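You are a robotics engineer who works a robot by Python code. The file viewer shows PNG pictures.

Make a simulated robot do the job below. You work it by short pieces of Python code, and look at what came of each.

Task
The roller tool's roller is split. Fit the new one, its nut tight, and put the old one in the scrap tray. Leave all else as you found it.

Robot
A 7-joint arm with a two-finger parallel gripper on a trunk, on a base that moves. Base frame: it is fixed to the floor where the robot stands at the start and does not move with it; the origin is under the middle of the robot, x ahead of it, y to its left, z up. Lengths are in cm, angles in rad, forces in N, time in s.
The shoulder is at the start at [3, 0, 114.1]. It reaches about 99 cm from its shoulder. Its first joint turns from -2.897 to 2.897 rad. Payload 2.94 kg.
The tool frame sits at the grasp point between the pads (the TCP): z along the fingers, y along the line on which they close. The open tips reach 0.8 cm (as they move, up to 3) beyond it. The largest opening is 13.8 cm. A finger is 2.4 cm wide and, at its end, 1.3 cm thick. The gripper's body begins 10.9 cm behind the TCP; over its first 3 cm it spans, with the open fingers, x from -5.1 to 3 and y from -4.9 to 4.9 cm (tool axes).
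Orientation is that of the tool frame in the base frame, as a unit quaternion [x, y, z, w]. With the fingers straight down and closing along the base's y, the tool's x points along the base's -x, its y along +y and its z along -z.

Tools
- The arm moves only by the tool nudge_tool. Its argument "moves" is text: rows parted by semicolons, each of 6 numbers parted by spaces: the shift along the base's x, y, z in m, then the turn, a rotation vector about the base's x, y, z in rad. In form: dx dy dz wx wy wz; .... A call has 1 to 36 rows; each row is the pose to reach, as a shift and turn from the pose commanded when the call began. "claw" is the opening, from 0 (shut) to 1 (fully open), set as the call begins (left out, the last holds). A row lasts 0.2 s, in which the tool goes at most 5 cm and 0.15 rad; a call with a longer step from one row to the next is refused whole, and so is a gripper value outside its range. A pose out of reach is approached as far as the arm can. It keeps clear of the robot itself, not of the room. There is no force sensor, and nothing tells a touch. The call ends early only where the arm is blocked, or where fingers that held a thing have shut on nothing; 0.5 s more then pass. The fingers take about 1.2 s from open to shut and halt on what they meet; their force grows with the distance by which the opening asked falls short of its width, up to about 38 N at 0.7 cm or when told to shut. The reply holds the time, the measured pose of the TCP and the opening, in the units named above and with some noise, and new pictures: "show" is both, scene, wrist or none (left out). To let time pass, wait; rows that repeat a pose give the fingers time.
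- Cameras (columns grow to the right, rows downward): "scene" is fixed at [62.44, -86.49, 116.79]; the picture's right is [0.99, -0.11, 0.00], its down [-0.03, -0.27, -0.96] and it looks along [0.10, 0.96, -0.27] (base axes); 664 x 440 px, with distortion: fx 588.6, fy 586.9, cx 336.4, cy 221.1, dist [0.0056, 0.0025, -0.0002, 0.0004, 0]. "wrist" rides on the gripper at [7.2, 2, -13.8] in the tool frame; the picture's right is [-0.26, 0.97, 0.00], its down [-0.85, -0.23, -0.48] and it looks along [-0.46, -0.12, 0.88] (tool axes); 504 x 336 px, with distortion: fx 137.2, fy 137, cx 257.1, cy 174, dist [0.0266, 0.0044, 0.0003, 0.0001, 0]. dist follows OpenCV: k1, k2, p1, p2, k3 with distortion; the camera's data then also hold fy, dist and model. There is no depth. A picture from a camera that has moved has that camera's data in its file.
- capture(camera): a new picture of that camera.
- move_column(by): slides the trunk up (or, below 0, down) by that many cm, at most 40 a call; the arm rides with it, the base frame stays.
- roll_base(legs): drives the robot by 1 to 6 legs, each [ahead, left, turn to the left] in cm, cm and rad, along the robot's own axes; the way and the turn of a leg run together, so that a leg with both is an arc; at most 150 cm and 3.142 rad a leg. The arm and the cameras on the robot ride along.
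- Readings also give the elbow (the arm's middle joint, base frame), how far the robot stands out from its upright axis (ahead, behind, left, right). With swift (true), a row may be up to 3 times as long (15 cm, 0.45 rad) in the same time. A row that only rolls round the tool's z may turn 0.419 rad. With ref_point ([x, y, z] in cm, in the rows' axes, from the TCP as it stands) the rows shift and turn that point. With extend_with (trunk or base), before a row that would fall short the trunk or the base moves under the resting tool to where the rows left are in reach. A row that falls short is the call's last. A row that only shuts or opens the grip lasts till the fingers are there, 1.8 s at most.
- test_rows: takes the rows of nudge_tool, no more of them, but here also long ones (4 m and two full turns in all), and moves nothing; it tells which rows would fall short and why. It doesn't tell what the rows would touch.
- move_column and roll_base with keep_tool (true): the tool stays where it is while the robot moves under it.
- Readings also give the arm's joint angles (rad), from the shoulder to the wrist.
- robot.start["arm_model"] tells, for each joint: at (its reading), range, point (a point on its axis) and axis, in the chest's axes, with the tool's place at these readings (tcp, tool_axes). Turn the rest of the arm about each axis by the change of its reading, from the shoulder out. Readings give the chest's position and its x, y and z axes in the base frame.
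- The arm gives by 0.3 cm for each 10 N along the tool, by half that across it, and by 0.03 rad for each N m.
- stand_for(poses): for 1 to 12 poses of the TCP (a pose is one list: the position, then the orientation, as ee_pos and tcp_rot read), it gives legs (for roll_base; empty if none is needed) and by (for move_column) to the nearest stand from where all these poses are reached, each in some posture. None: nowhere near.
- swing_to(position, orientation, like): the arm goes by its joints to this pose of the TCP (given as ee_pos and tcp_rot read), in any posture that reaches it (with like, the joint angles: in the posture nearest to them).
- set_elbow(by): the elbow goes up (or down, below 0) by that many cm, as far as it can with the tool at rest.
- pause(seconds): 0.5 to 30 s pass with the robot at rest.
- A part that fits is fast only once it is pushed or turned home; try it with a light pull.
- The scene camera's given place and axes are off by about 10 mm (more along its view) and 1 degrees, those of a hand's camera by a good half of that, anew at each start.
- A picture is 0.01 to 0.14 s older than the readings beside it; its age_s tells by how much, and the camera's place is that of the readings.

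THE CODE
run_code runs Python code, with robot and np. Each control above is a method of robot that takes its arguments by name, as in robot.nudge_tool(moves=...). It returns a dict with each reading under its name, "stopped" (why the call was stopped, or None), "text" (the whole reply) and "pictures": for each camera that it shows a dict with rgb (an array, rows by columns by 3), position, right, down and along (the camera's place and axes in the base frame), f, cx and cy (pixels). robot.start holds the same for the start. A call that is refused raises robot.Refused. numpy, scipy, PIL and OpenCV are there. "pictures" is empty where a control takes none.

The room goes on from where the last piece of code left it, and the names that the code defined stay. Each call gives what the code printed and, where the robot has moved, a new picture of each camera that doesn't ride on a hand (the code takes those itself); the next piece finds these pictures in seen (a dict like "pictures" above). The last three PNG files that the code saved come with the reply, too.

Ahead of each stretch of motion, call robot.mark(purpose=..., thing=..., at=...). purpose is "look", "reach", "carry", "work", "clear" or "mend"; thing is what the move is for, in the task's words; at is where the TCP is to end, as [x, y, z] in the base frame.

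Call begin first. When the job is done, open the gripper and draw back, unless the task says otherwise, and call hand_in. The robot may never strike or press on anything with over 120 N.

Request:
begin()

```text
The code runs in /workdir/runs/start0.
time_s: 0.0
ee_pos: [41.3, -12.75, 103.25]
tcp_rot: [-0.001, 1.0, 0.0, 0.0]
finger_gap: 13.79
joint angles: [0.276, 0.197, -0.051, 2.019, 0.012, 0.925, -0.332]
elbow: [12.91, -3.02, 148.75]
trunk travel left (down, up): [-36.1, 9.2]
robot x, y, heading: [-0.1, 0.07, -0.002]
stands out: [46.4, 28.3, 28.3, 28.3]
chest position: [-0.08, -0.0, 114.16]
chest axes: [[1.0, 0.0, 0.0], [0.0, 1.0, 0.0], [0.0, 0.0, 1.0]]
at 0 s; pictures: scene
```

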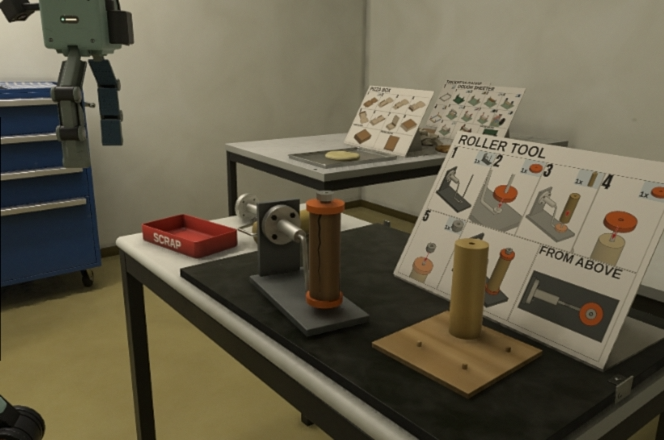

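```python
import numpy as np, cv2
from PIL import Image
print(robot.start.keys())
print(robot.start['text'])
print(robot.start['arm_model'])
s=robot.capture(camera='scene'); w=robot.capture(camera='wrist')
S=s['pictures']['scene']; W=w['pictures']['wrist']
print({k:v for k,v in S.items() if k!='rgb'}); print({k:v for k,v in W.items() if k!='rgb'})
def crop(rgb,x0,y0,x1,y1,k,name):
    im=Image.fromarray(rgb[y0:y1,x0:x1]).resize(((x1-x0)*k,(y1-y0)*k),Image.BICUBIC); im.save(name)
crop(S['rgb'],380,120,664,380,4,'a.png')
crop(S['rgb'],220,170,400,350,6,'b.png')
crop(W['rgb'],0,0,504,336,2,'c.png')
```

```text
dict_keys(['stopped', 'text', 'time_s', 'ee_pos', 'tcp_rot', 'finger_gap', 'joint angles', 'elbow', 'trunk travel left (down, up)', 'robot x, y, heading', 'stands out', 'chest position', 'chest axes', 'pictures', 'arm_model'])
time_s: 0.0
ee_pos: [41.3, -12.75, 103.25]
tcp_rot: [-0.001, 1.0, 0.0, 0.0]
finger_gap: 13.79
joint angles: [0.276, 0.197, -0.051, 2.019, 0.012, 0.925, -0.332]
elbow: [12.91, -3.02, 148.75]
trunk travel left (down, up): [-36.1, 9.2]
robot x, y, heading: [-0.1, 0.07, -0.002]
stands out: [46.4, 28.3, 28.3, 28.3]
chest position: [-0.08, -0.0, 114.16]
chest axes: [[1.0, 0.0, 0.0], [0.0, 1.0, 0.0], [0.0, 0.0, 1.0]]
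{'at': [0.27541, 0.19652, -0.05027, 2.01987, 0.01222, 0.92555, -0.33179], 'range': [[-2.86234, 2.86234], [-1.46608, 2.05949], [-2.56563, 2.56563], [0.03491, 2.56563], [-2.86234, 2.86234], [-2.00713, 2.00713], [-3.00197, 3.00197]], 'point': [[3.0, 0.0, -14.0], [3.0, 0.0, 0.0], [5.03, -0.57, 10.59], [12.94, -2.99, 34.64], [23.36, -6.53, 30.64], [41.34, -12.73, 16.32], [41.34, -12.73, 9.32]], 'axis': [[0.0, 0.0, -1.0], [0.2719, 0.9623, 0.0], [0.1879, -0.0531, 0.9808], [0.3189, 0.9477, -0.0098], [0.7553, -0.2604, -0.6014], [0.3259, 0.9454, 0.0], [0.0, 0.0, -1.0]], 'slides': [False, False, False, False, False, False, False], 'tcp': [41.33, -12.73, -10.88], 'tool_axes': [[-1.0, 0.0001, 0.0], [0.0001, 1.0, 0.0], [0.0, 0.0, -1.0]]}
{'position': array([ 62.44, -86.49, 116.79]), 'right': array([ 0.9941, -0.1082,  0.    ]), 'down': array([-0.0296, -0.272 , -0.9619]), 'along': array([ 0.1041,  0.9562, -0.2736]), 'f': 588.6, 'cx': 336.4, 'cy': 221.1, 'fy': 586.9, 'dist': array([ 0.0056,  0.0025, -0.0002,  0.0004,  0.    ]), 'model': 'radial', 'age_s': 0.086}
{'position': array([ 34.16, -10.59, 117.05]), 'right': array([2.616e-01, 9.652e-01, 1.000e-04]), 'down': array([ 0.8489, -0.2301,  0.4758]), 'along': array([ 0.4593, -0.1243, -0.8795]), 'f': 137.2, 'cx': 257.1, 'cy': 174.0, 'fy': 137.0, 'dist': array([0.0266, 0.0044, 0.0003, 0.0001, 0.    ]), 'model': 'radial', 'age_s': 0.037}
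at 0 s; pictures: a.png, b.png, c.png
```

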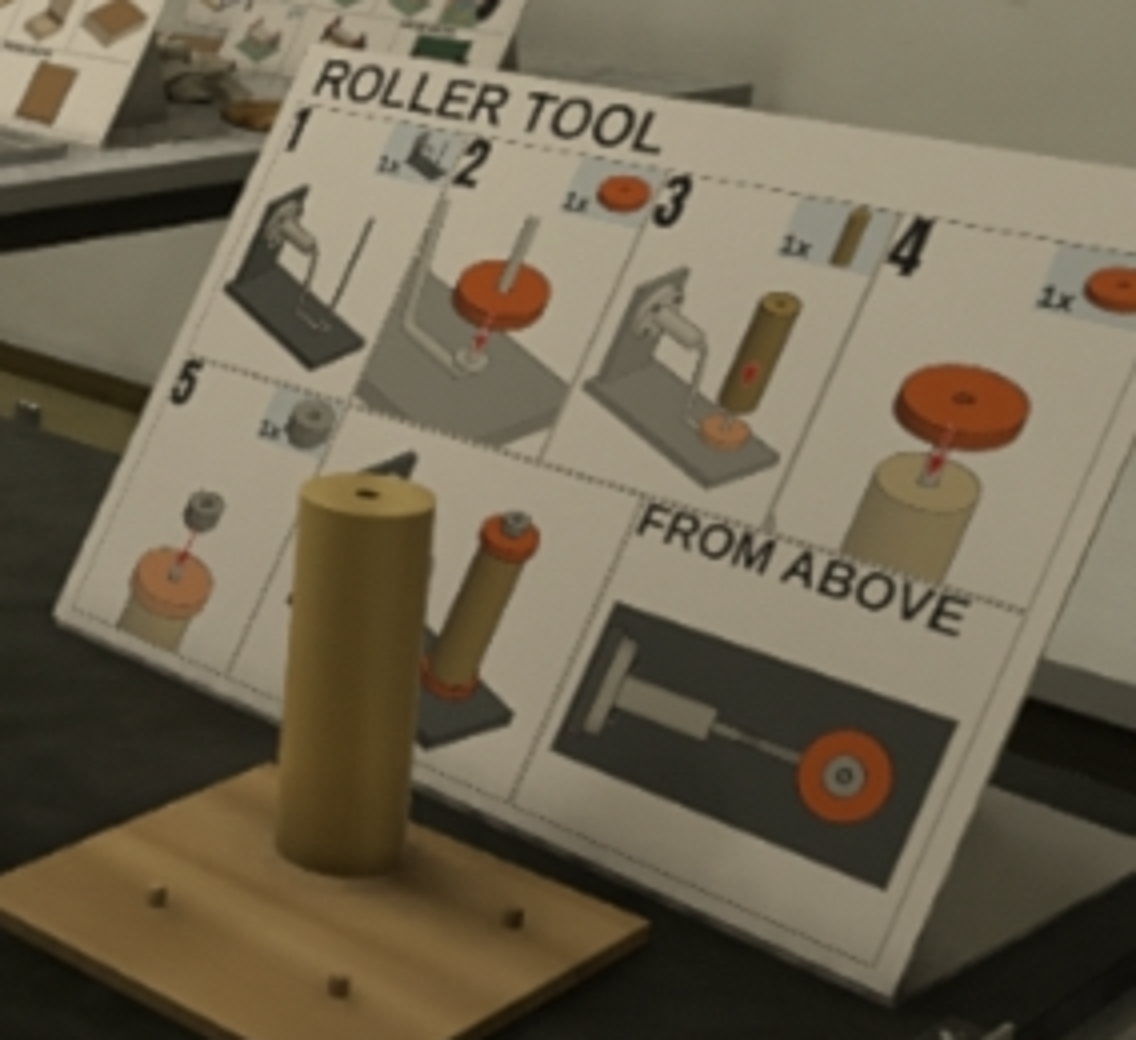

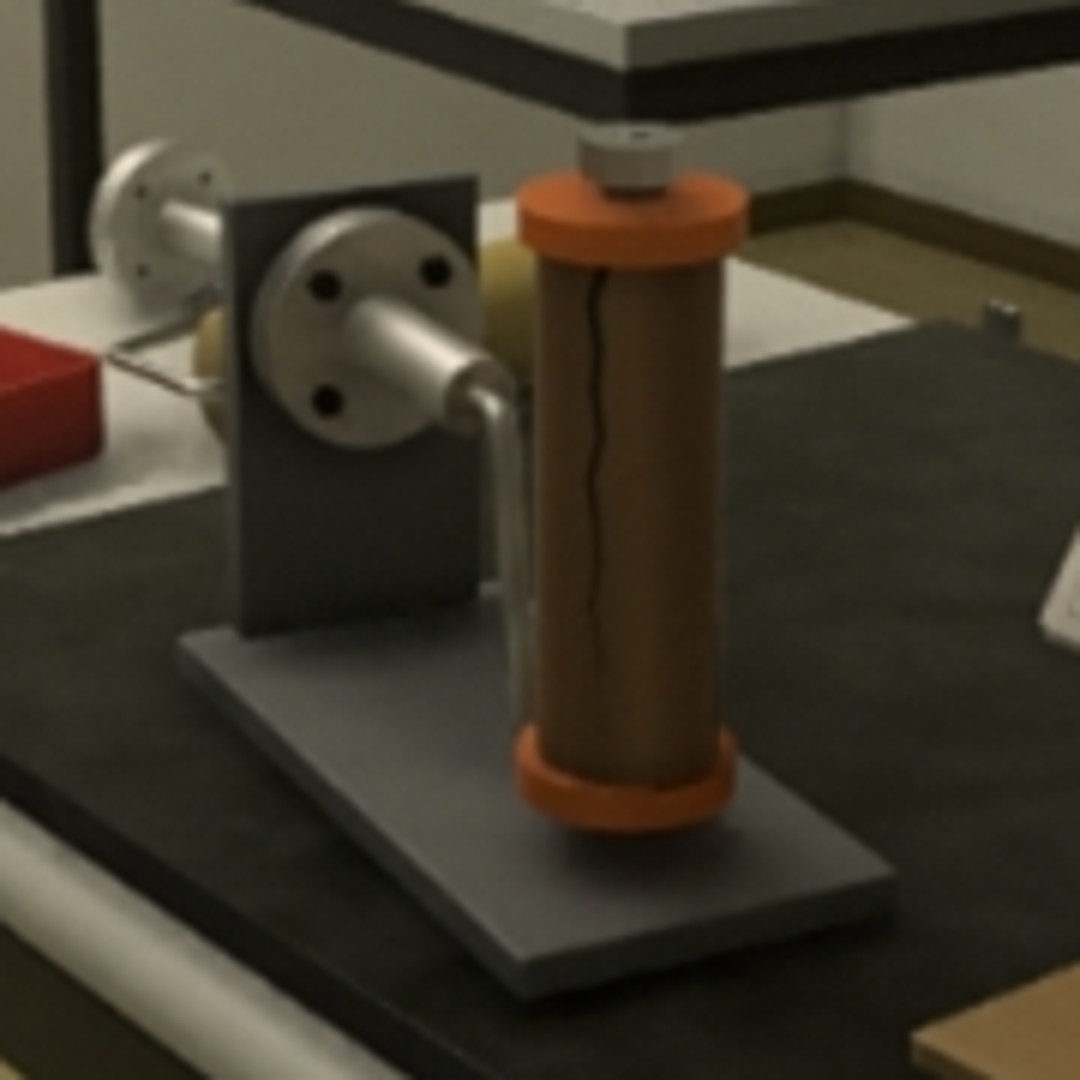

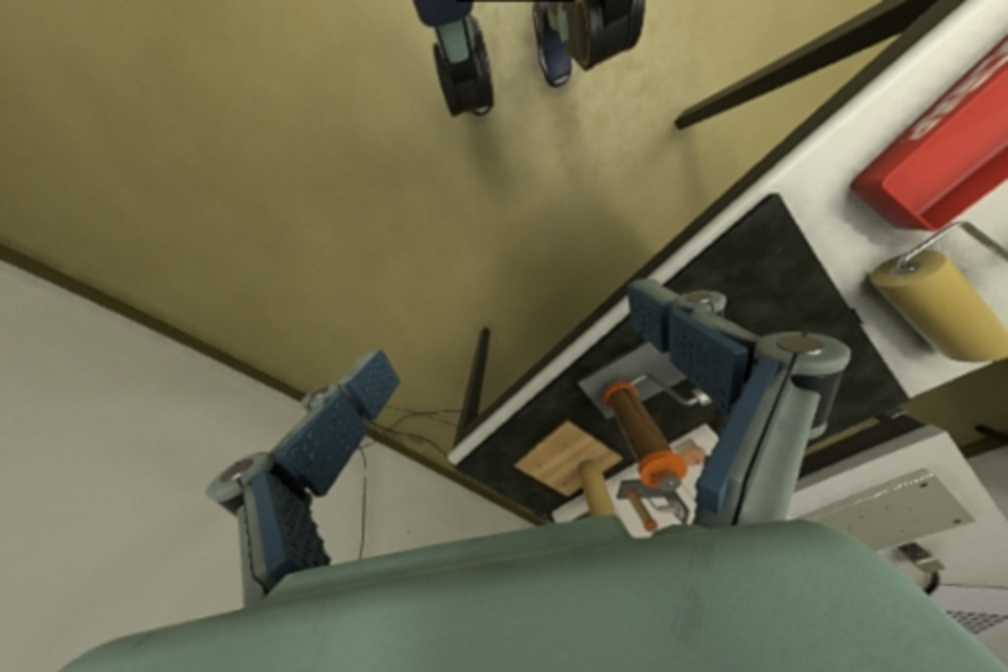

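```python
from scipy.spatial.transform import Rotation as R
def cap(cam,n=6):
    ps=[robot.capture(camera=cam) for i in range(n)]
    P=dict(ps[-1]['pictures'][cam])
    P['rgbf']=np.mean([p['pictures'][cam]['rgb'].astype(float) for p in ps],0)
    P['rgb']=P['rgbf'].round().astype(np.uint8)
    for k in ['position','right','down','along']:
        P[k]=np.mean([p['pictures'][cam][k] for p in ps],0)
    if 'ee_pos' in ps[-1]:
        P['ee']=np.mean([p['ee_pos'] for p in ps],0)
        P['q']=R.from_quat([p['tcp_rot'] for p in ps]).mean().as_quat()
    return P
def Kof(P): return np.array([[P['f'],0,P['cx']],[0,P['fy'],P['cy']],[0,0,1.]])
def Rof(P): return np.array([P['right'],P['down'],P['along']])
def ray(P,uv):
    n=cv2.undistortPoints(np.array([[uv]],float),Kof(P),np.array(P['dist']))[0,0]
    d=Rof(P).T@np.array([n[0],n[1],1.]); return np.array(P['position']),d/np.linalg.norm(d)
def proj(P,X):
    X=np.atleast_2d(np.array(X,float)); c=(X-P['position'])@Rof(P).T
    return cv2.projectPoints(c,np.zeros(3),np.zeros(3),Kof(P),np.array(P['dist']))[0][:,0]
def tri(*obs):
    A=np.zeros((3,3));b=np.zeros(3)
    rs=[ray(P,uv) for P,uv in obs]
    for o,d in rs:
        M=np.eye(3)-np.outer(d,d);A+=M;b+=M@o
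    X=np.linalg.solve(A,b)
    return X,[round(float(np.linalg.norm(np.cross(X-o,d))),2) for o,d in rs]
def onz(P,uv,z):
    o,d=ray(P,uv); return o+d*(z-o[2])/d[2]
from PIL import ImageDraw
def zoom(P,x0,y0,x1,y1,k,name,pts=None,gam=1.0,step=10):
    rgb=P['rgbf'] if 'rgbf' in P else P['rgb'].astype(float)
    a=(255*(rgb[y0:y1,x0:x1]/255)**gam).astype(np.float32)
    a=np.clip(cv2.resize(a,None,fx=k,fy=k,interpolation=cv2.INTER_CUBIC),0,255).astype(np.uint8)
    im=Image.fromarray(a); d=ImageDraw.Draw(im)
    for x in range(-(-x0//step)*step,x1,step):
        X=(x-x0+.5)*k; d.line([X,0,X,8],fill='cyan'); d.text((X+2,8),str(x),fill='cyan')
    for y in range(-(-y0//step)*step,y1,step):
        Y=(y-y0+.5)*k; d.line([0,Y,8,Y],fill='cyan'); d.text((10,Y-4),str(y),fill='cyan')
    if pts is not None:
        for p in pts:
            X=(p[0]-x0+.5)*k;Y=(p[1]-y0+.5)*k; d.ellipse([X-1.2,Y-1.2,X+1.2,Y+1.2],fill='lime')
    im.save(name)
np.set_printoptions(precision=3,suppress=True)
S0=cap('scene',10); W0=cap('wrist',10)
print(S0.keys(), W0.get('ee'))
zoom(W0,240,150,380,280,8,'a.png')
zoom(S0,360,220,560,410,5,'b.png')
zoom(S0,0,0,260,280,4,'c.png')
print(tri((S0,(325.5,192)),(W0,(335,241))))
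```

```text
dict_keys(['position', 'right', 'down', 'along', 'f', 'cx', 'cy', 'fy', 'dist', 'model', 'age_s', 'rgb', 'rgbf']) None
(array([69.64 ,  0.061, 95.641]), [1.16, 1.16])
at 0 s; pictures: a.png, b.png, c.png
```

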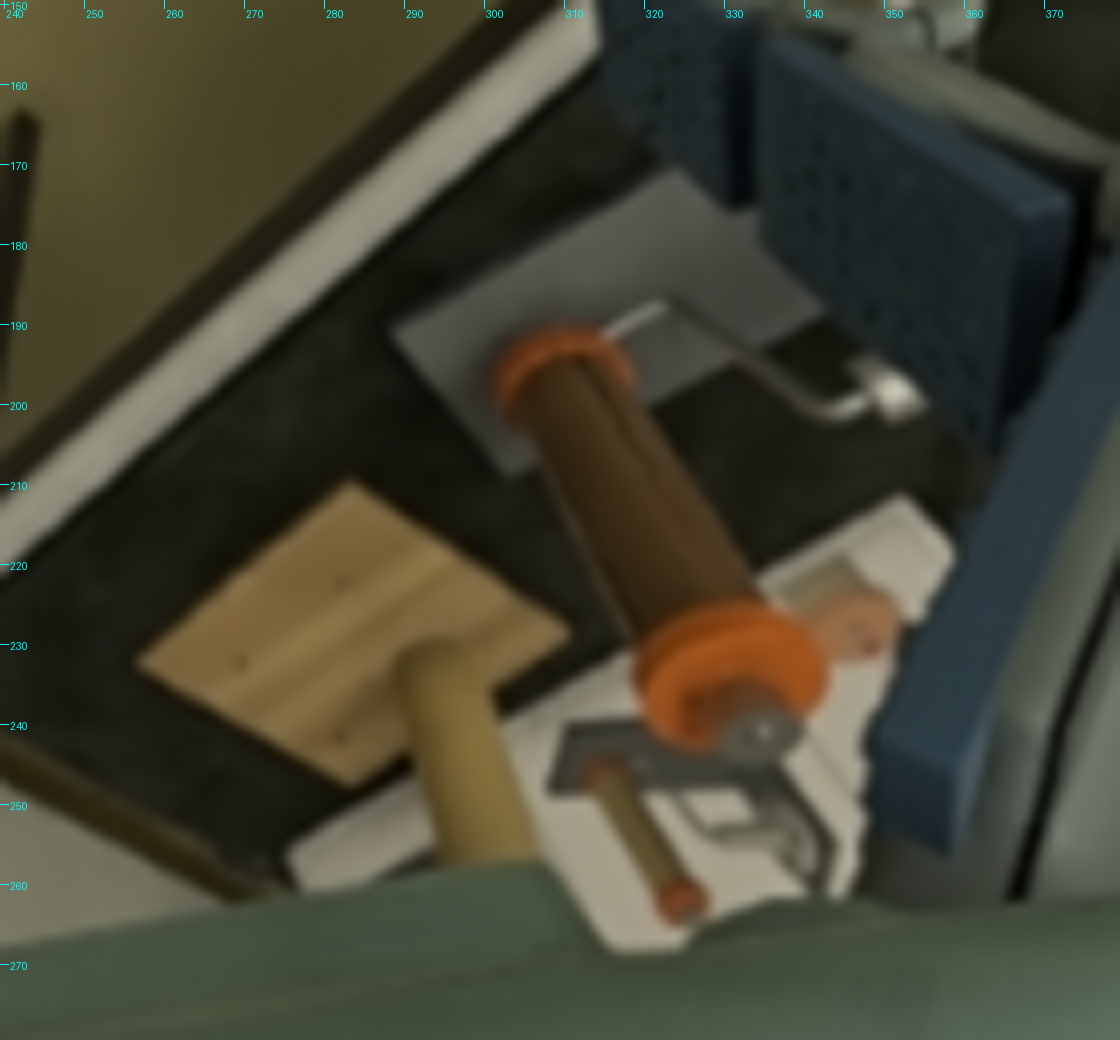

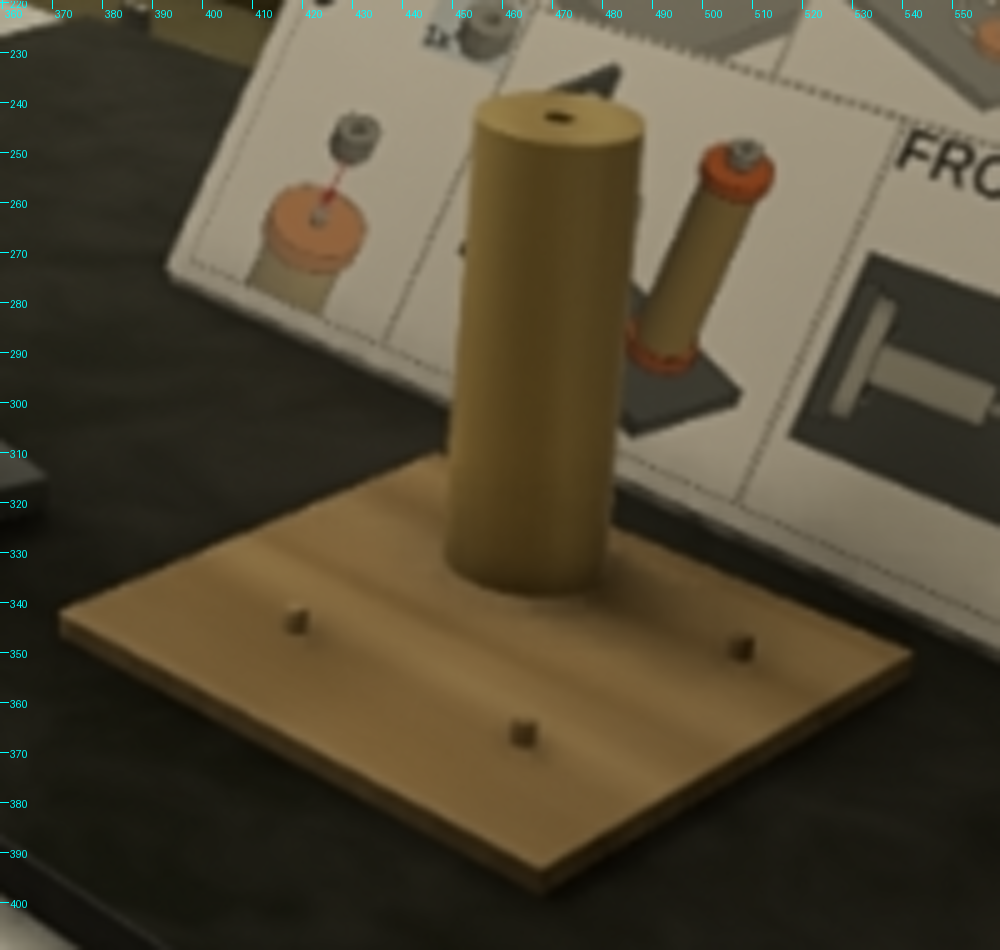

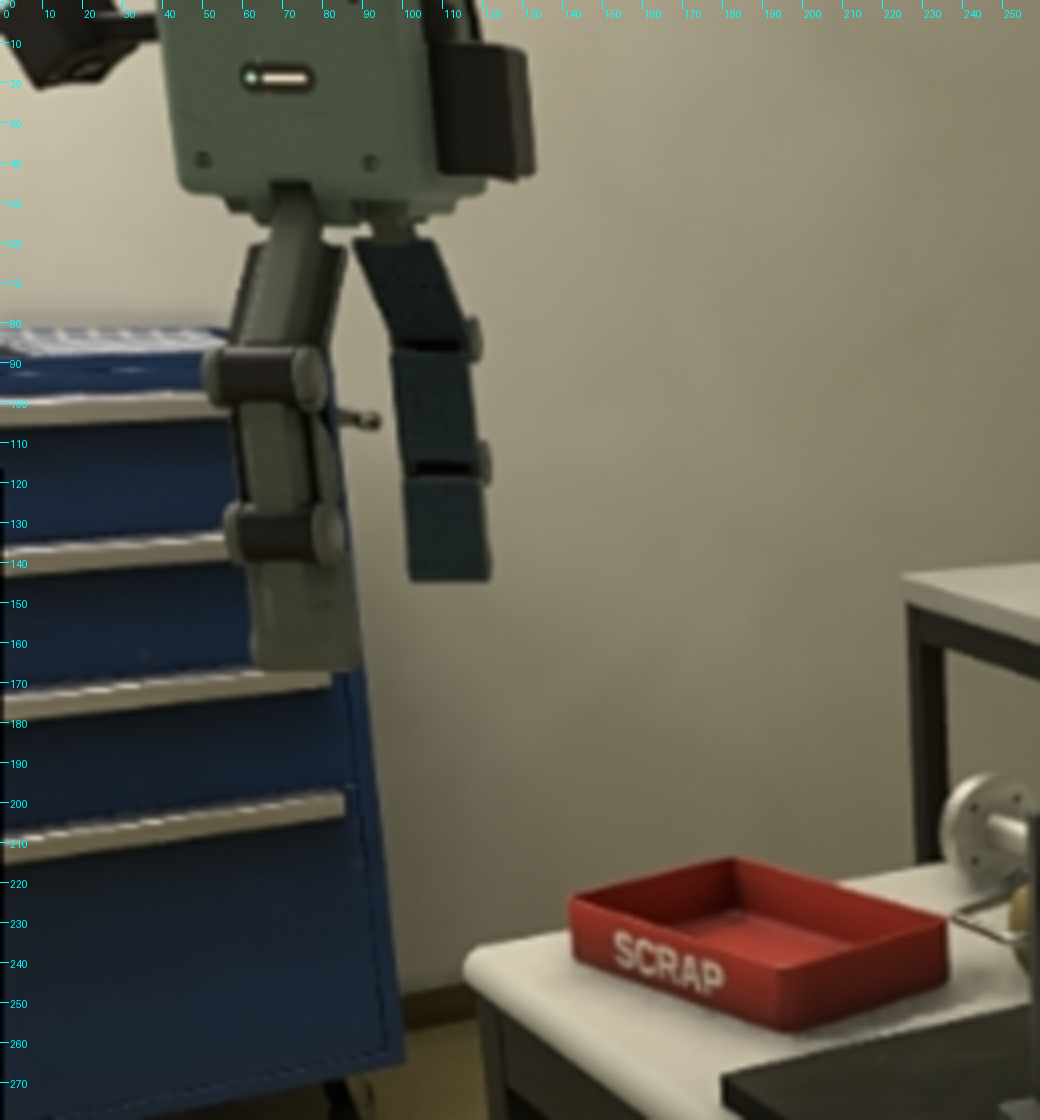

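```python
print(s['text']); print(s.keys())
F={'bL':((371.5,341.7),(283.5,209.5)),'bF':((467.8,393.2),(256.3,232.2)),'bR':((542,350),(283.5,248)),
'p1':((418.7,344),(282,222.3)),'p2':((464.3,366.3),(269.4,232.4)),'p3':((507.6,349.2),(282,241.4)),
'sF':((307,329.8),(288,190.5)),'sR':((369,315),(303.3,209)),'sL':((249.7,275.5),(324,170.5)),
'nut':((325.5,192),(334.7,241)),'matL':((180,268),(388,96.5)),'trF':((196,242),(441,91)),'trR':((236,228.5),(466,113))}
for k,(a,b) in F.items(): print(k,*tri((S0,a),(W0,b)))
zoom(W0,370,0,504,200,5,'a.png')
zoom(S0,295,180,355,230,16,'b.png',step=5)
print(proj(S0,[[41.3+dx,-12.75+dy,103.25-.8] for dx in(-1.2,1.2) for dy in (-6.9,6.9)]))
print(proj(W0,[[41.3+dx,-12.75+dy,103.25-.8] for dx in(-1.2,1.2) for dy in (-6.9,6.9)]))
zoom(W0,140,120,360,240,5,'c.png',pts=proj(W0,[[41.3+dx,-12.75+dy,103.25-.8] for dx in(-1.2,1.2) for dy in (-6.9,6.9)]))
```

```text
taken
dict_keys(['stopped', 'text', 'taken', 'pictures'])
bL [ 75.198 -10.282  75.829] [0.99, 0.99]
bF [ 85.083 -24.447  75.703] [0.76, 0.76]
bR [ 99.258 -14.725  75.644] [0.7, 0.7]
p1 [ 81.789 -12.181  76.084] [0.93, 0.93]
p2 [ 86.44  -18.755  76.037] [0.84, 0.84]
p3 [ 94.187 -14.498  75.838] [0.82, 0.82]
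sF [65.911 -7.076 76.655] [1.06, 1.06]
sR [76.123 -2.764 76.57 ] [0.91, 0.91]
sL [57.5    3.669 81.678] [0.83, 0.83]
nut [69.629 -0.008 95.649] [1.17, 1.17]
matL [43.383 21.231 77.089] [0.98, 0.98]
trF [45.326 30.636 79.037] [1.13, 1.13]
trR [52.735 38.248 78.965] [1.63, 1.63]
[[ 71.689 187.668]
 [104.94  165.27 ]
 [ 94.106 187.171]
 [123.492 164.928]]
[[197.7   175.496]
 [313.543 146.463]
 [206.288 191.149]
 [315.021 165.81 ]]
at 0 s; pictures: a.png, b.png, c.png
```

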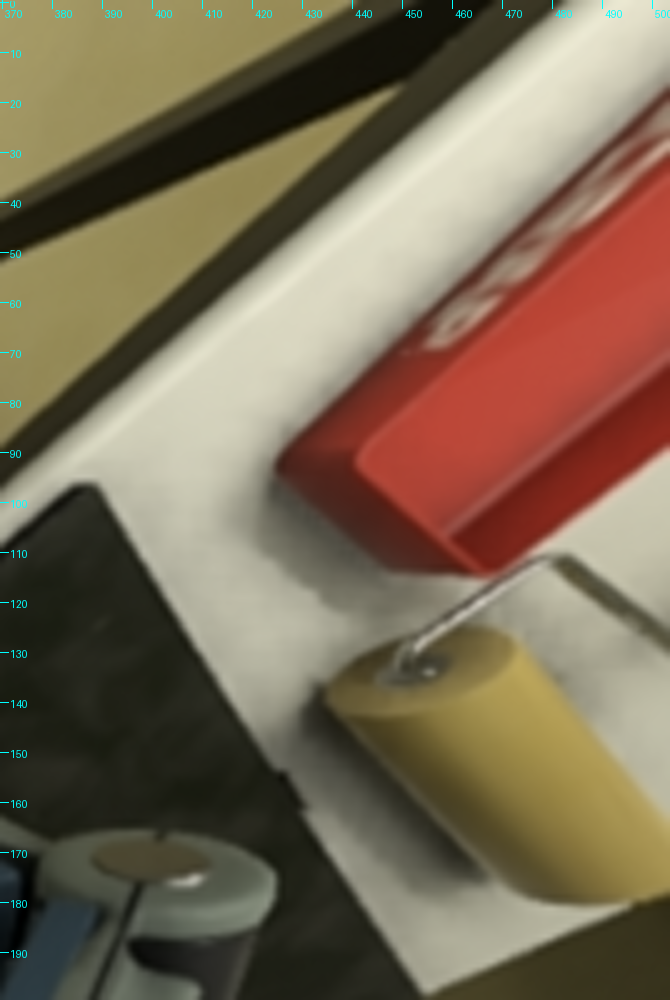

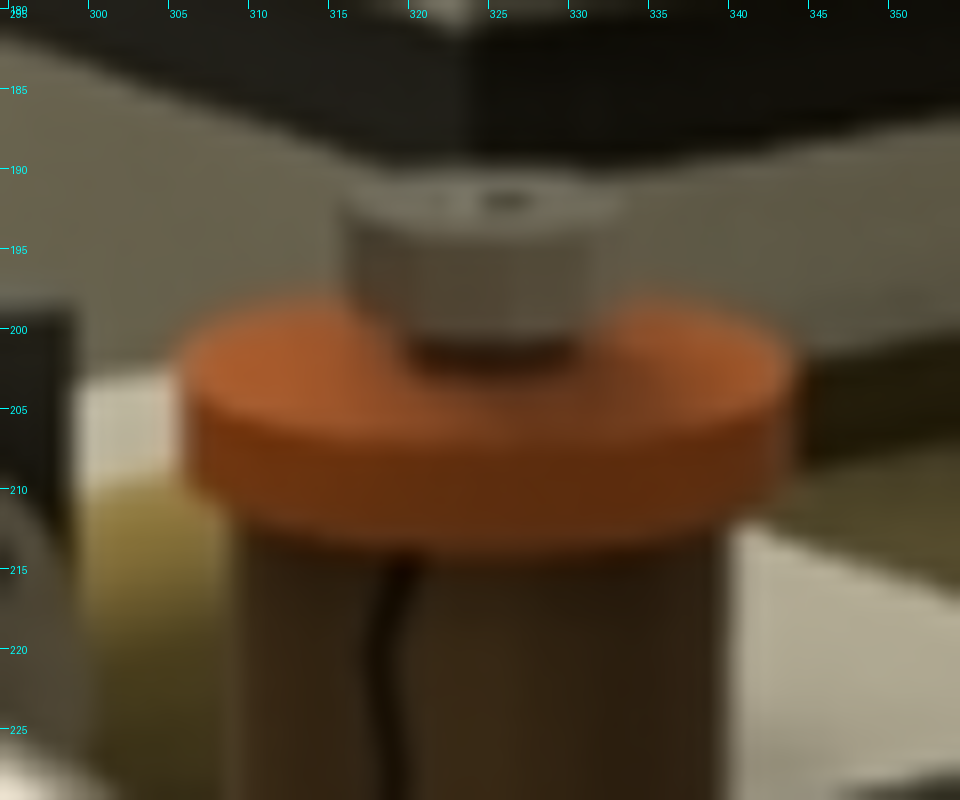

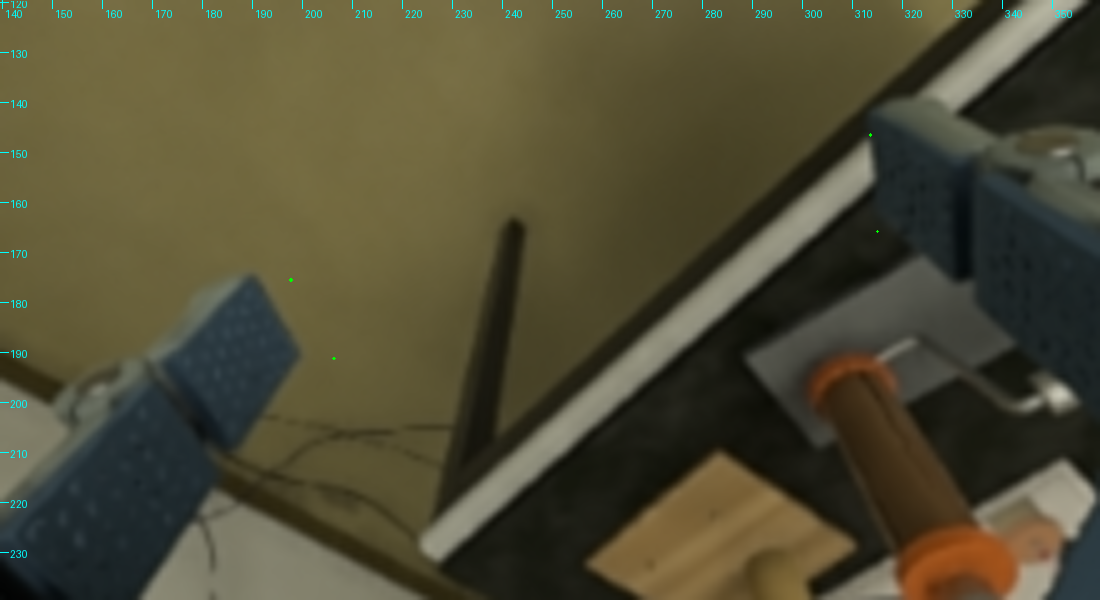

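```python
for n,uv,z in [('edge1',(116,242),74),('edge2',(290,358),74),('edge3',(415,439),74),('newroller base',(465,331),75.8),('new top',(471,243),90.3),
  ('tray',(142,224),78),('tray',(182,214),78),('tray',(236,228.5),78),('tray',(196,242),78),('sheetBL',(393,274),75.2),('sheetBR',(603,370),75.2),('stand',(260,276),76.6),('stand',(299,270),76.6)]:
    print(n,onz(S0,uv,z))
for n,uv,z in [('edge',(224,229),74),('edge',(370,96),74),('edge',(490,0),74),('leg',(242,164),0),('leg',(339,62),0),('tray',(441,91),78),('tray',(466,114),78)]:
    print(n,onz(W0,uv,z))
AM=robot.start['arm_model']
def fk(q,chest=(0,0,114.16),hd=0):
    T=np.eye(4);pts=[]
    for i in range(7):
        p=np.array(AM['point'][i]);a=np.array(AM['axis'][i]);a=a/np.linalg.norm(a)
        pts.append((T@np.r_[p,1])[:3])
        Ri=R.from_rotvec(a*(q[i]-AM['at'][i])).as_matrix();Ti=np.eye(4);Ti[:3,:3]=Ri;Ti[:3,3]=p-Ri@p
        T=T@Ti
    H=R.from_euler('z',hd).as_matrix()
    return H@(T@np.r_[AM['tcp'],1])[:3]+chest, H@T[:3,:3]@np.array(AM['tool_axes']).T,[H@p+chest for p in pts]
R0=R.from_quat([0,1,0,0])
def ori(yaw,tilt=0): return R.from_euler('z',yaw)*R.from_euler('y',tilt)*R0
def pose(p,r): return list(map(float,p))+list(map(float,r.as_quat()))
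print(robot.stand_for(poses=[pose([69.6,0,97],ori(0)),pose([69.6,0,115],ori(0)),pose([88.5,-7,90],ori(0)),pose([86,-18,79],ori(0)),pose([45,42,80],ori(2.1,-0.8))])['text'])
ps=np.array([robot.capture(camera='wrist')['pictures']['wrist']['position'] for i in range(10)]);print(ps.std(0),ps.mean(0))
```

```text
edge1 [25.044 50.695 74.   ]
edge2 [64.057 -9.038 74.   ]
edge3 [ 77.758 -29.418  74.   ]
newroller base [90.957 -6.823 75.8  ]
new top [90.703 -7.631 90.3  ]
tray [31.186 51.543 78.   ]
tray [39.299 59.779 78.   ]
tray [53.501 45.36  78.   ]
tray [45.547 36.021 78.   ]
sheetBL [85.181 19.858 75.2  ]
sheetBR [106.336 -19.073  75.2  ]
stand [59.377 17.947 76.6  ]
stand [66.81  20.352 76.6  ]
edge [ 80.051 -38.525  74.   ]
edge [41.639 18.601 74.   ]
edge [31.23  37.207 74.   ]
leg [ 81.349 -37.95    0.   ]
leg [28.259 46.944  0.   ]
tray [44.529 30.822 78.   ]
tray [51.752 37.901 78.   ]
legs: [[30.0, -7.5, 0.0]]
by: 0.0
[0. 0. 0.] [ 34.16 -10.59 117.05]
at 0 s; pictures: scene
```

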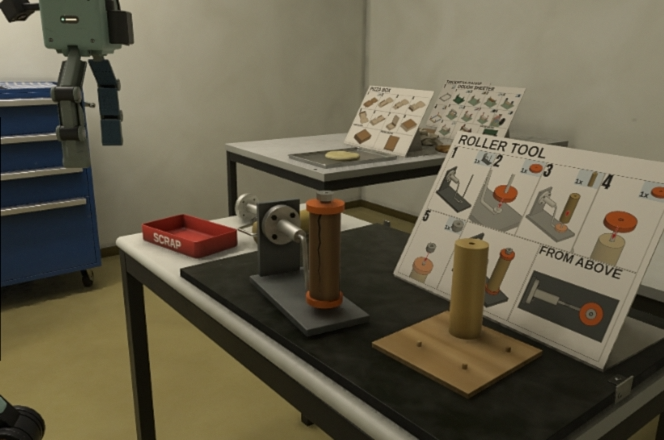

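```python
h=0.4
al=R.from_euler('z',-h/2).apply([26,-16,0])[:2]/np.sinc(h/2/np.pi)
robot.mark(purpose='reach',thing='nut',at=[69,-11.7,103.2])
r=robot.roll_base(legs=[[float(al[0]),float(al[1]),h]])
print(r['text'])
S1=cap('scene');W1=cap('wrist')
print(W1['position'],W1['along'])
zoom(W1,0,0,504,336,2,'a.png',step=50)
LOG=[(robot.start,S0,W0),(r,S1,W1)]
```

```text
time_s: 2.5
ee_pos: [68.65, -11.17, 103.21]
tcp_rot: [-0.2, 0.98, 0.0, 0.0]
finger_gap: 13.79
joint angles: [0.276, 0.197, -0.051, 2.019, 0.012, 0.927, -0.332]
elbow: [38.75, -13.35, 148.78]
trunk travel left (down, up): [-36.1, 9.2]
robot x, y, heading: [25.84, -15.63, 0.403]
stands out: [46.4, 28.3, 28.3, 28.3]
chest position: [25.67, -15.76, 114.11]
chest axes: [[0.9203, 0.3913, 0.0003], [-0.3913, 0.9203, -0.0002], [-0.0003, 0.0001, 1.0]]
[ 61.33 -12.27 116.83] [ 0.472  0.064 -0.879]
at 3 s; pictures: scene, a.png
```

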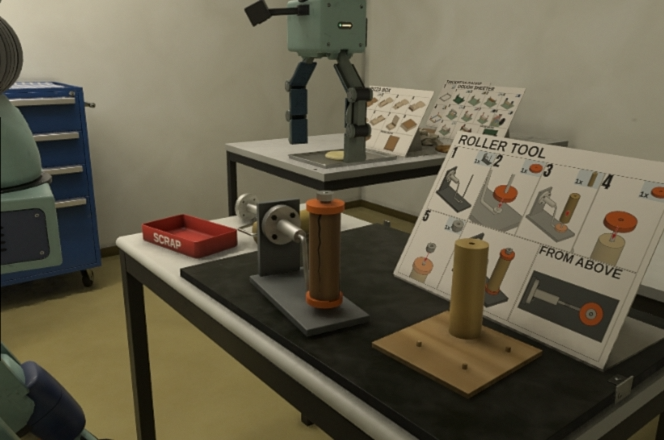

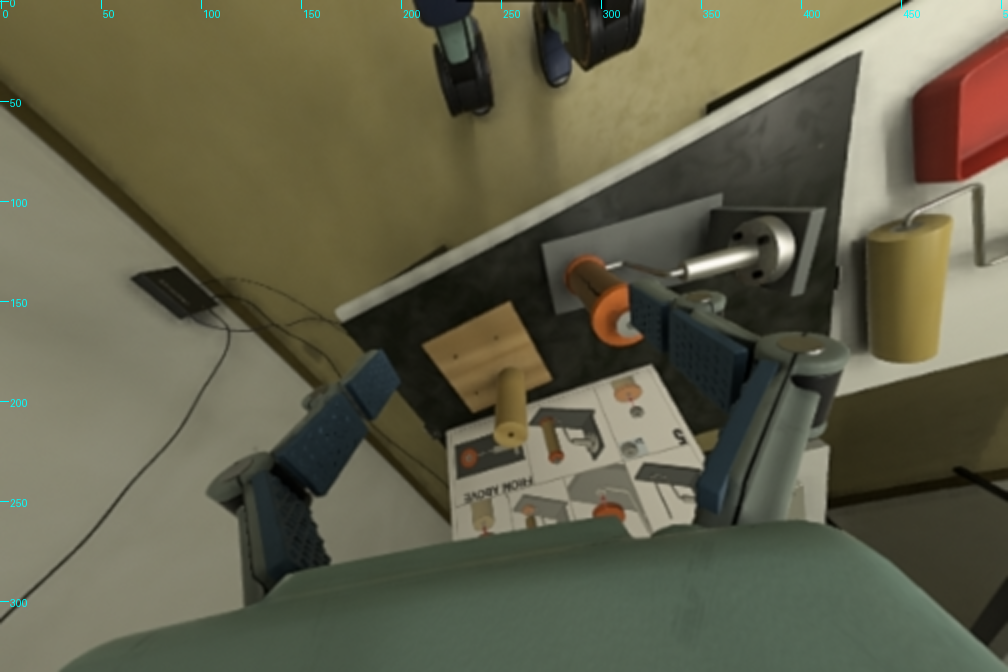

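```python
CP=np.array([68.65,-11.17,103.22]); CY=0.403; CT=0.0
def mkrows(wps,vs=3.0,vr=0.14):
    # wps: list of (pos,yaw,tilt[,vs]); returns absolute poses
    out=[];p,y,t=CP.copy(),CY,CT
    for w in wps:
        p2,y2,t2=np.array(w[0],float),w[1],w[2]; v=w[3] if len(w)>3 else vs
        n=max(1,int(np.ceil(max(np.linalg.norm(p2-p)/v,np.hypot(y2-y,t2-t)/vr)-1e-9)))
        for i in range(1,n+1):
            s=i/n; out.append((p+(p2-p)*s,y+(y2-y)*s,t+(t2-t)*s))
        p,y,t=p2,y2,t2
    return out
def rowtext(rows):
    L=[]
    for p,y,t in rows:
        w=(ori(y,t)*ori(CY,CT).inv()).as_rotvec()
        L.append(' '.join('%.5f'%v for v in np.r_[(p-CP)/100,w]))
    return '; '.join(L)
def yawof(r):
    M=R.from_quat(r['tcp_rot']).as_matrix(); return np.arctan2(-M[0,1],M[1,1])
def brief(r):
    e=(R.from_quat(r['tcp_rot'])*ori(CY,CT).inv()).as_rotvec()
    print('t',r['time_s'],'pos',r['ee_pos'],'err',np.array(r['ee_pos'])-CP,'rot err',e,'gap',r['finger_gap'],'q',r['joint angles'],'stopped',r['stopped'])
HIST=[]
def run(rows,claw=None):
    global CP,CY,CT
    for i in range(0,len(rows),36):
        ch=rows[i:i+36]; kw={} if (claw is None or i>0) else {'claw':float(claw)}
        r=robot.nudge_tool(moves=rowtext(ch),**kw)
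        CP,CY,CT=ch[-1][0].copy(),ch[-1][1],ch[-1][2]
        HIST.append((CP.copy(),CY,CT,r)); brief(r)
        if r['stopped']: print(r['text']); break
    return r
def go(wps,claw=None,**k): return run(mkrows(wps,**k),claw)
def snap(r,n=5):
    S=cap('scene',n);W=cap('wrist',n);LOG.append((r,S,W));W['cmd']=(CP.copy(),CY,CT);print('log',len(LOG)-1);return S,W
robot.mark(purpose='reach',thing='nut',at=[69.6,0,102])
r=go([([69.2,-4.5,103],-1.07,0)],claw=0.4,vr=0.148)
S2,W2=snap(r)
r=go([([69.6,0,102],-2.54,0)],vr=0.148)
S3,W3=snap(r)
zoom(W2,0,0,504,336,2,'a.png',step=50)
zoom(W3,0,0,504,336,2,'b.png',step=50)
zoom(S3,270,90,380,230,7,'c.png')
```

```text
t 5.0 pos [69.37, -4.45, 102.96] err [ 0.17  0.05 -0.04] rot err [ 0.002  0.003 -0.008] gap 5.54 q [-0.002, 0.244, -0.188, 1.965, 0.058, 0.937, 1.265] stopped None
log 2
t 7.4 pos [69.73, -0.0, 101.94] err [ 0.13 -0.   -0.06] rot err [ 0.001 -0.004 -0.005] gap 5.54 q [-0.272, 0.312, -0.394, 1.925, 0.147, 0.93, 2.752] stopped None
log 3
at 7 s; pictures: scene, a.png, b.png, c.png
```

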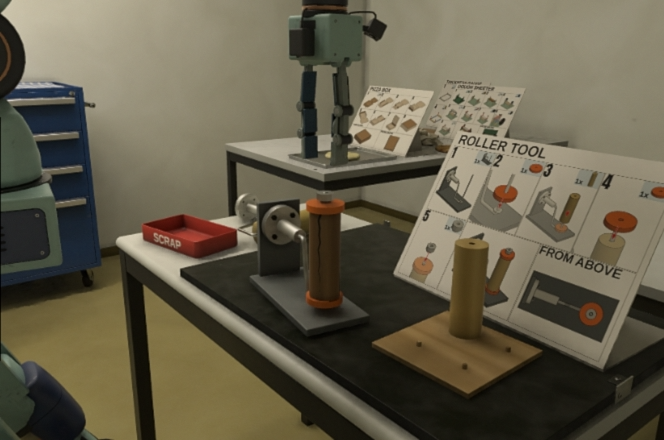

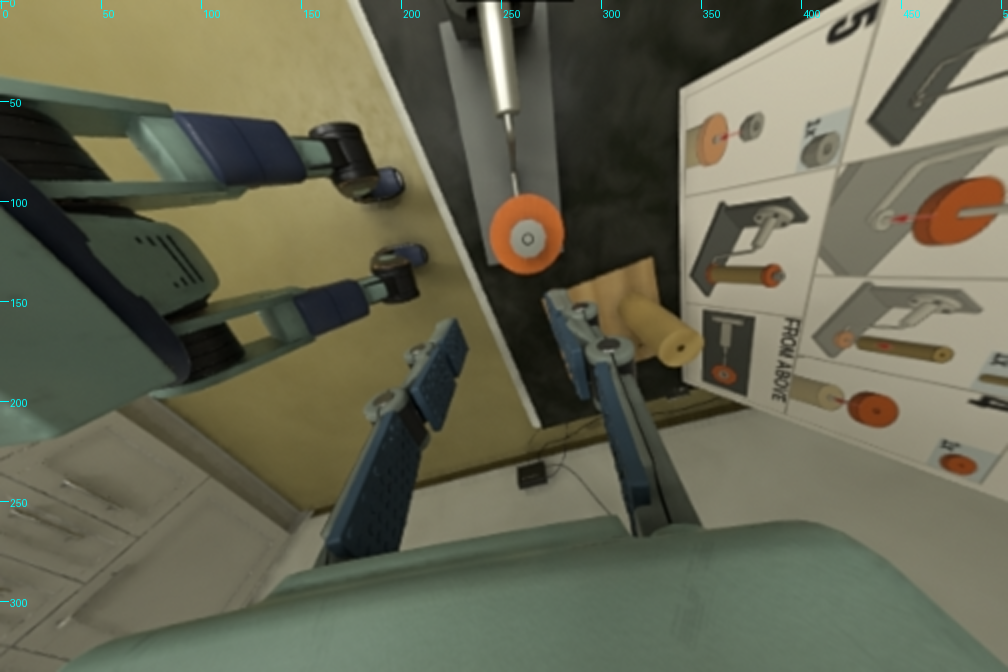

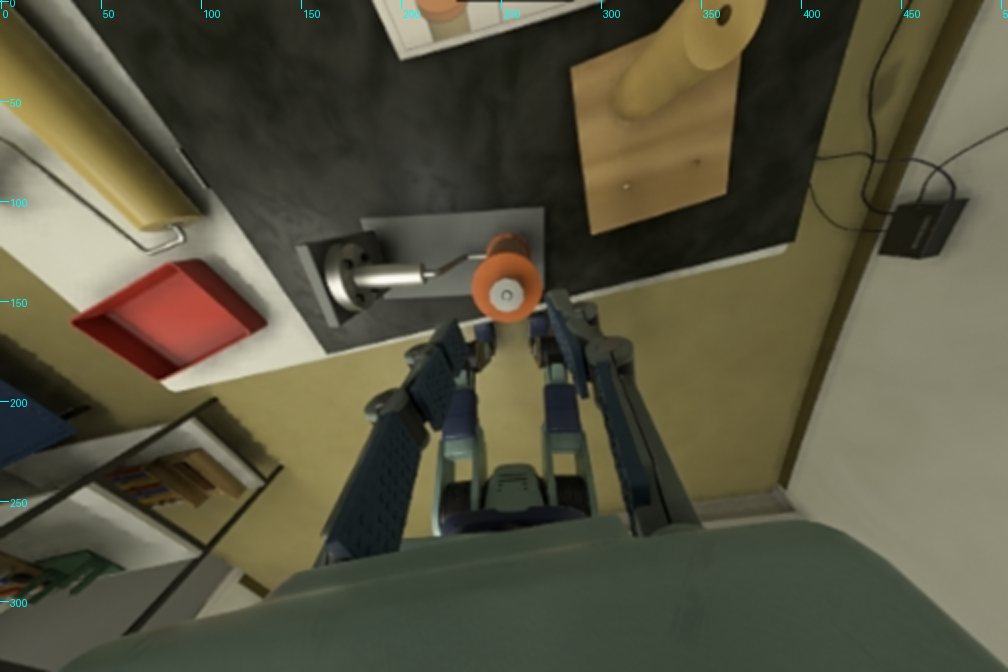

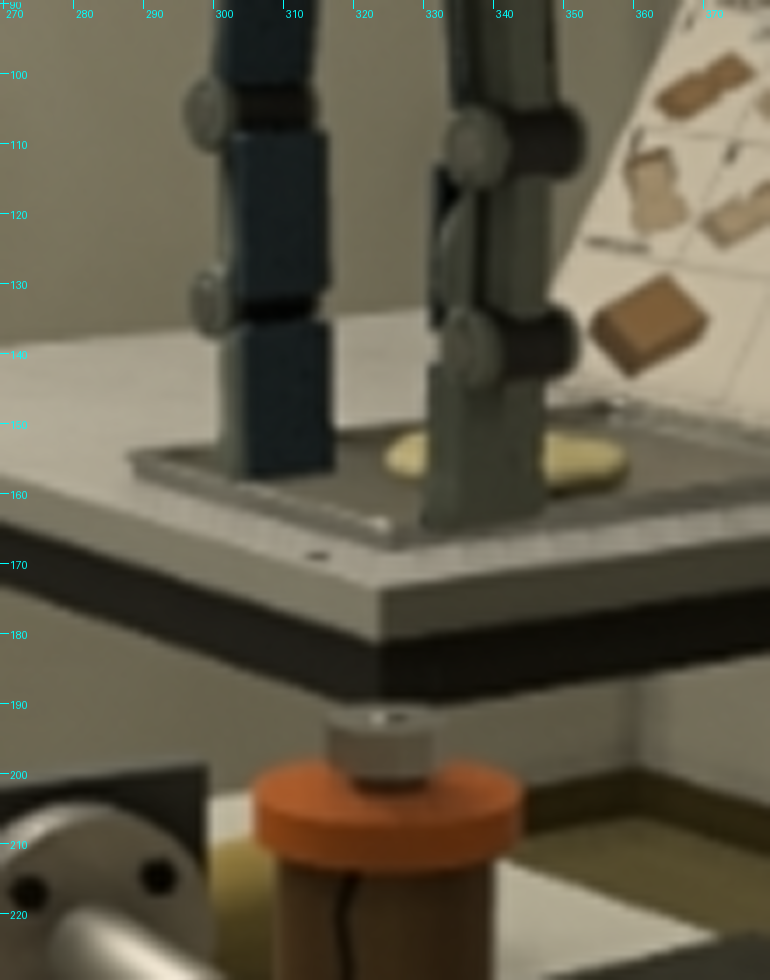

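```python
OBS={
'S':{'bL':(371.5,341.7),'bF':(467.8,393.2),'bR':(542,350),'sF':(307,329.8),'sR':(369,315),'sL':(249.7,275.5),'nut':(324.8,192),'new':(471.2,243),'matL':(180,268),'shL':(392.7,273),'t1':(196,242),'t2':(236,228.5),'t3':(182,214),'t4':(142,224),'u1':(256.5,204),'u2':(299,199)},
0:{'bL':(283.5,209.5),'bF':(256.3,232.2),'bR':(283.5,248),'bB':(311,228.7),'sF':(288,190.5),'sR':(303.3,209),'nut':(334.7,241),'matL':(388,96.5),'shL':(352,211),'t1':(441,91),'t2':(466,114)},
1:{'bL':(255,150),'bF':(211,172.5),'bR':(236,206),'bB':(275.5,189),'sF':(270.5,121.5),'sR':(277.5,157),'sL':(360.5,96.5),'new':(255,217),'matL':(430,26),'shL':(325.5,182),'u1':(412,104)},
2:{'bB':(326,129),'sF':(243.5,132),'sL':(219.5,11),'nut':(263.5,119.5),'new':(340,174),'shL':(340,45)},
3:{'bL':(295,117),'bF':(363,96.5),'bB':(285,34),'sR':(272,103.5),'nut':(253,147.5),'new':(361.5,7),'matL':(163,176),'shL':(200,29.5),'t1':(133,162),'t2':(86,131),'t3':(35.5,161),'t4':(80,189),'u1':(165,163)}}
def img(k): return LOG[0][1] if k=='S' else (LOG[int(k[1:])][1] if isinstance(k,str) else LOG[k][2])
def montage(items,name,hw=8,k=10,cols=7,gam=0.7):
    n=len(items);sz=(2*hw+1)*k;rows=-(-n//cols);im=Image.new('RGB',(cols*sz,rows*sz));d=ImageDraw.Draw(im)
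    for i,(P,lab,uv) in enumerate(items):
        M=np.array([[1/k,0,uv[0]-(sz-1)/2/k],[0,1/k,uv[1]-(sz-1)/2/k]])
        a=cv2.warpAffine((255*(P['rgbf']/255)**gam).astype(np.float32),M,(sz,sz),flags=cv2.INTER_CUBIC|cv2.WARP_INVERSE_MAP)
        x,y=(i%cols)*sz,(i//cols)*sz;im.paste(Image.fromarray(np.clip(a,0,255).astype(np.uint8)),(x,y))
        c=sz/2;d.ellipse([x+c-1.5,y+c-1.5,x+c+1.5,y+c+1.5],fill='lime');d.text((x+2,y+2),lab,fill='cyan');d.rectangle([x,y,x+sz,y+sz],outline='white')
    im.save(name)
it=[(img(k),f'{k} {n}',uv) for k in OBS for n,uv in OBS[k].items()]
montage(it[:28],'a.png');montage(it[28:],'b.png')
```

```text
at 7 s; pictures: a.png, b.png
```

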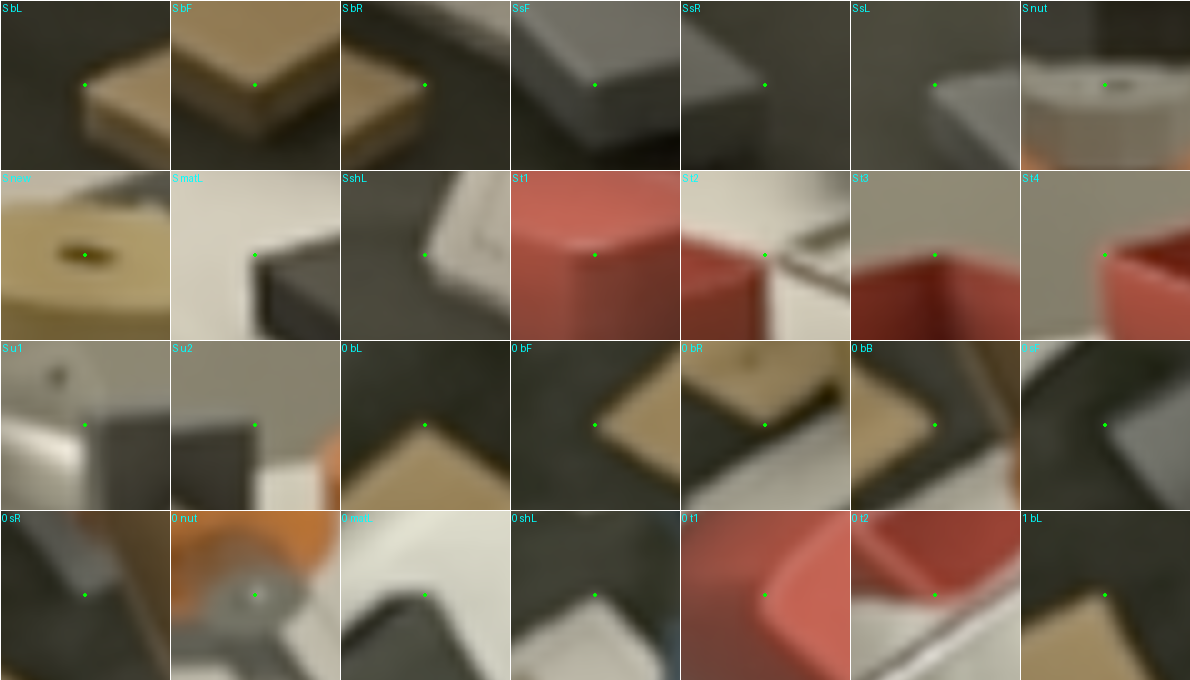

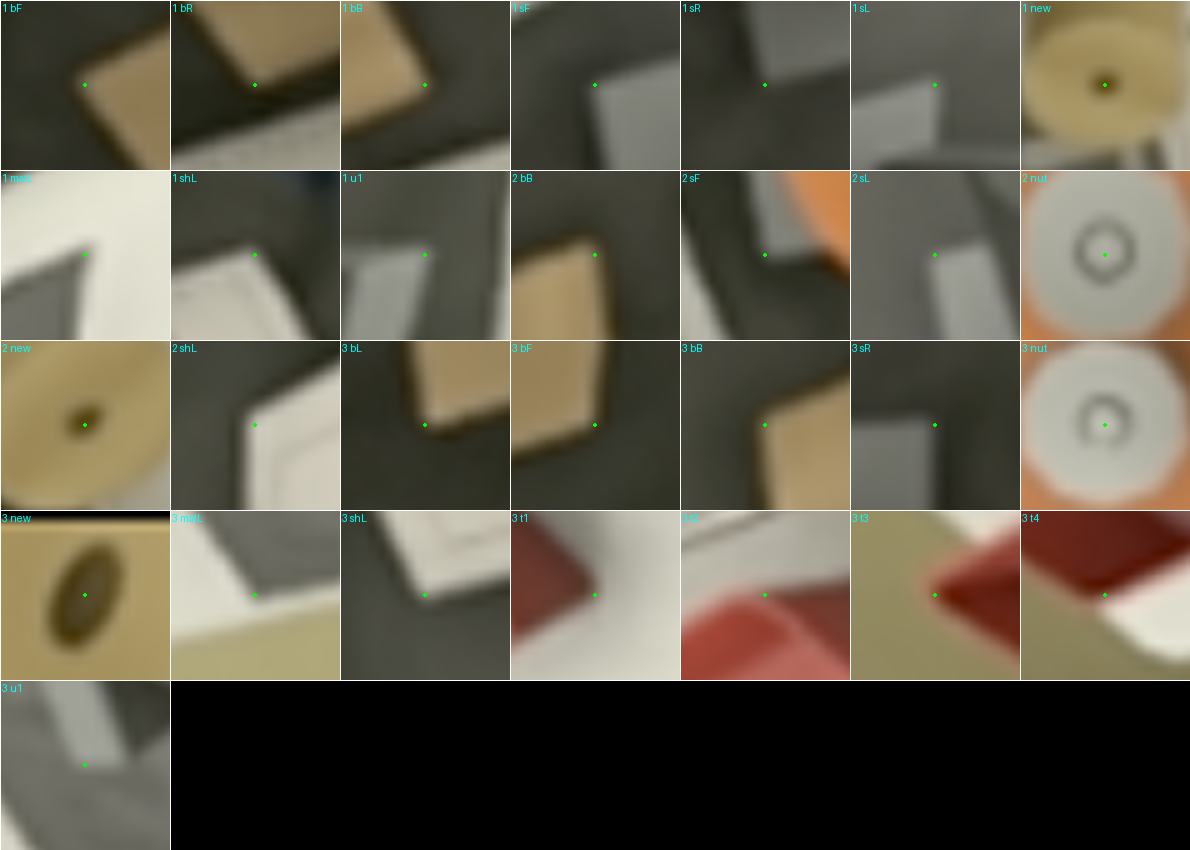

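```python
for r_,S_,W_ in LOG:
    Rt=R.from_quat(r_['tcp_rot']); print(Rt.inv().apply(W_['position']-r_['ee_pos']), (Rt.inv()*R.from_matrix(Rof(W_).T)).as_rotvec())
def adj(k,n,dx,dy): OBS[k][n]=(OBS[k][n][0]+dx,OBS[k][n][1]+dy)
for a in [('S','bL',-.2,.4),('S','bF',0,.3),('S','bR',.2,.1),('S','sF',-.2,.2),('S','sR',.2,.4),('S','sL',-.4,.4),('S','new',.2,0),('S','matL',0,.3),('S','shL',.2,-.3),('S','t1',-.8,-.3),('S','t2',.3,.4),('S','t4',-.5,.2),
 (0,'bL',0,-.2),(0,'sF',0,.2),(1,'bF',-.7,-.5),(1,'bB',.4,.5),(1,'sF',-.3,-.1),(1,'sL',.3,-.7),(1,'matL',.5,-1),(1,'shL',-.1,-.6),(1,'bL',-.1,-.3),(1,'bR',0,.2),(1,'new',0,-.1),
 (2,'bB',-.1,-1.2),(2,'sF',-.5,.6),(2,'sL',-.5,0),(2,'nut',-.05,-.4),(2,'new',-.1,-.25),(2,'shL',-.8,-1),(3,'bL',-.2,.4),(3,'bF',-.2,0),(3,'bB',-.4,-.7),(3,'sR',-.3,-.7),(3,'nut',-.05,-.3),(3,'matL',0,.5),(3,'shL',-.3,.3),(3,'t3',-.8,-.2),(3,'t1',.3,-.5),(3,'t4',-1,1)]: adj(*a)
for k in OBS:
    for n in ['u1','u2']: OBS[k].pop(n,None)
OBS[3]['t2']=(84,130)
zoom(LOG[1][1],275,100,385,175,8,'a.png',gam=.7,step=5)
zoom(LOG[2][1],275,110,385,185,8,'b.png',gam=.7,step=5)
zoom(LOG[2][2],200,130,310,205,10,'c.png',gam=.7,step=5)
```

```text
[  7.136   2.174 -13.8  ] [-0.347 -0.454  1.795]
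[  7.166   1.856 -13.62 ] [-0.347 -0.456  1.793]
[  7.323   1.917 -13.769] [-0.349 -0.454  1.792]
[  7.303   1.871 -13.62 ] [-0.351 -0.455  1.79 ]
at 7 s; pictures: a.png, b.png, c.png
```

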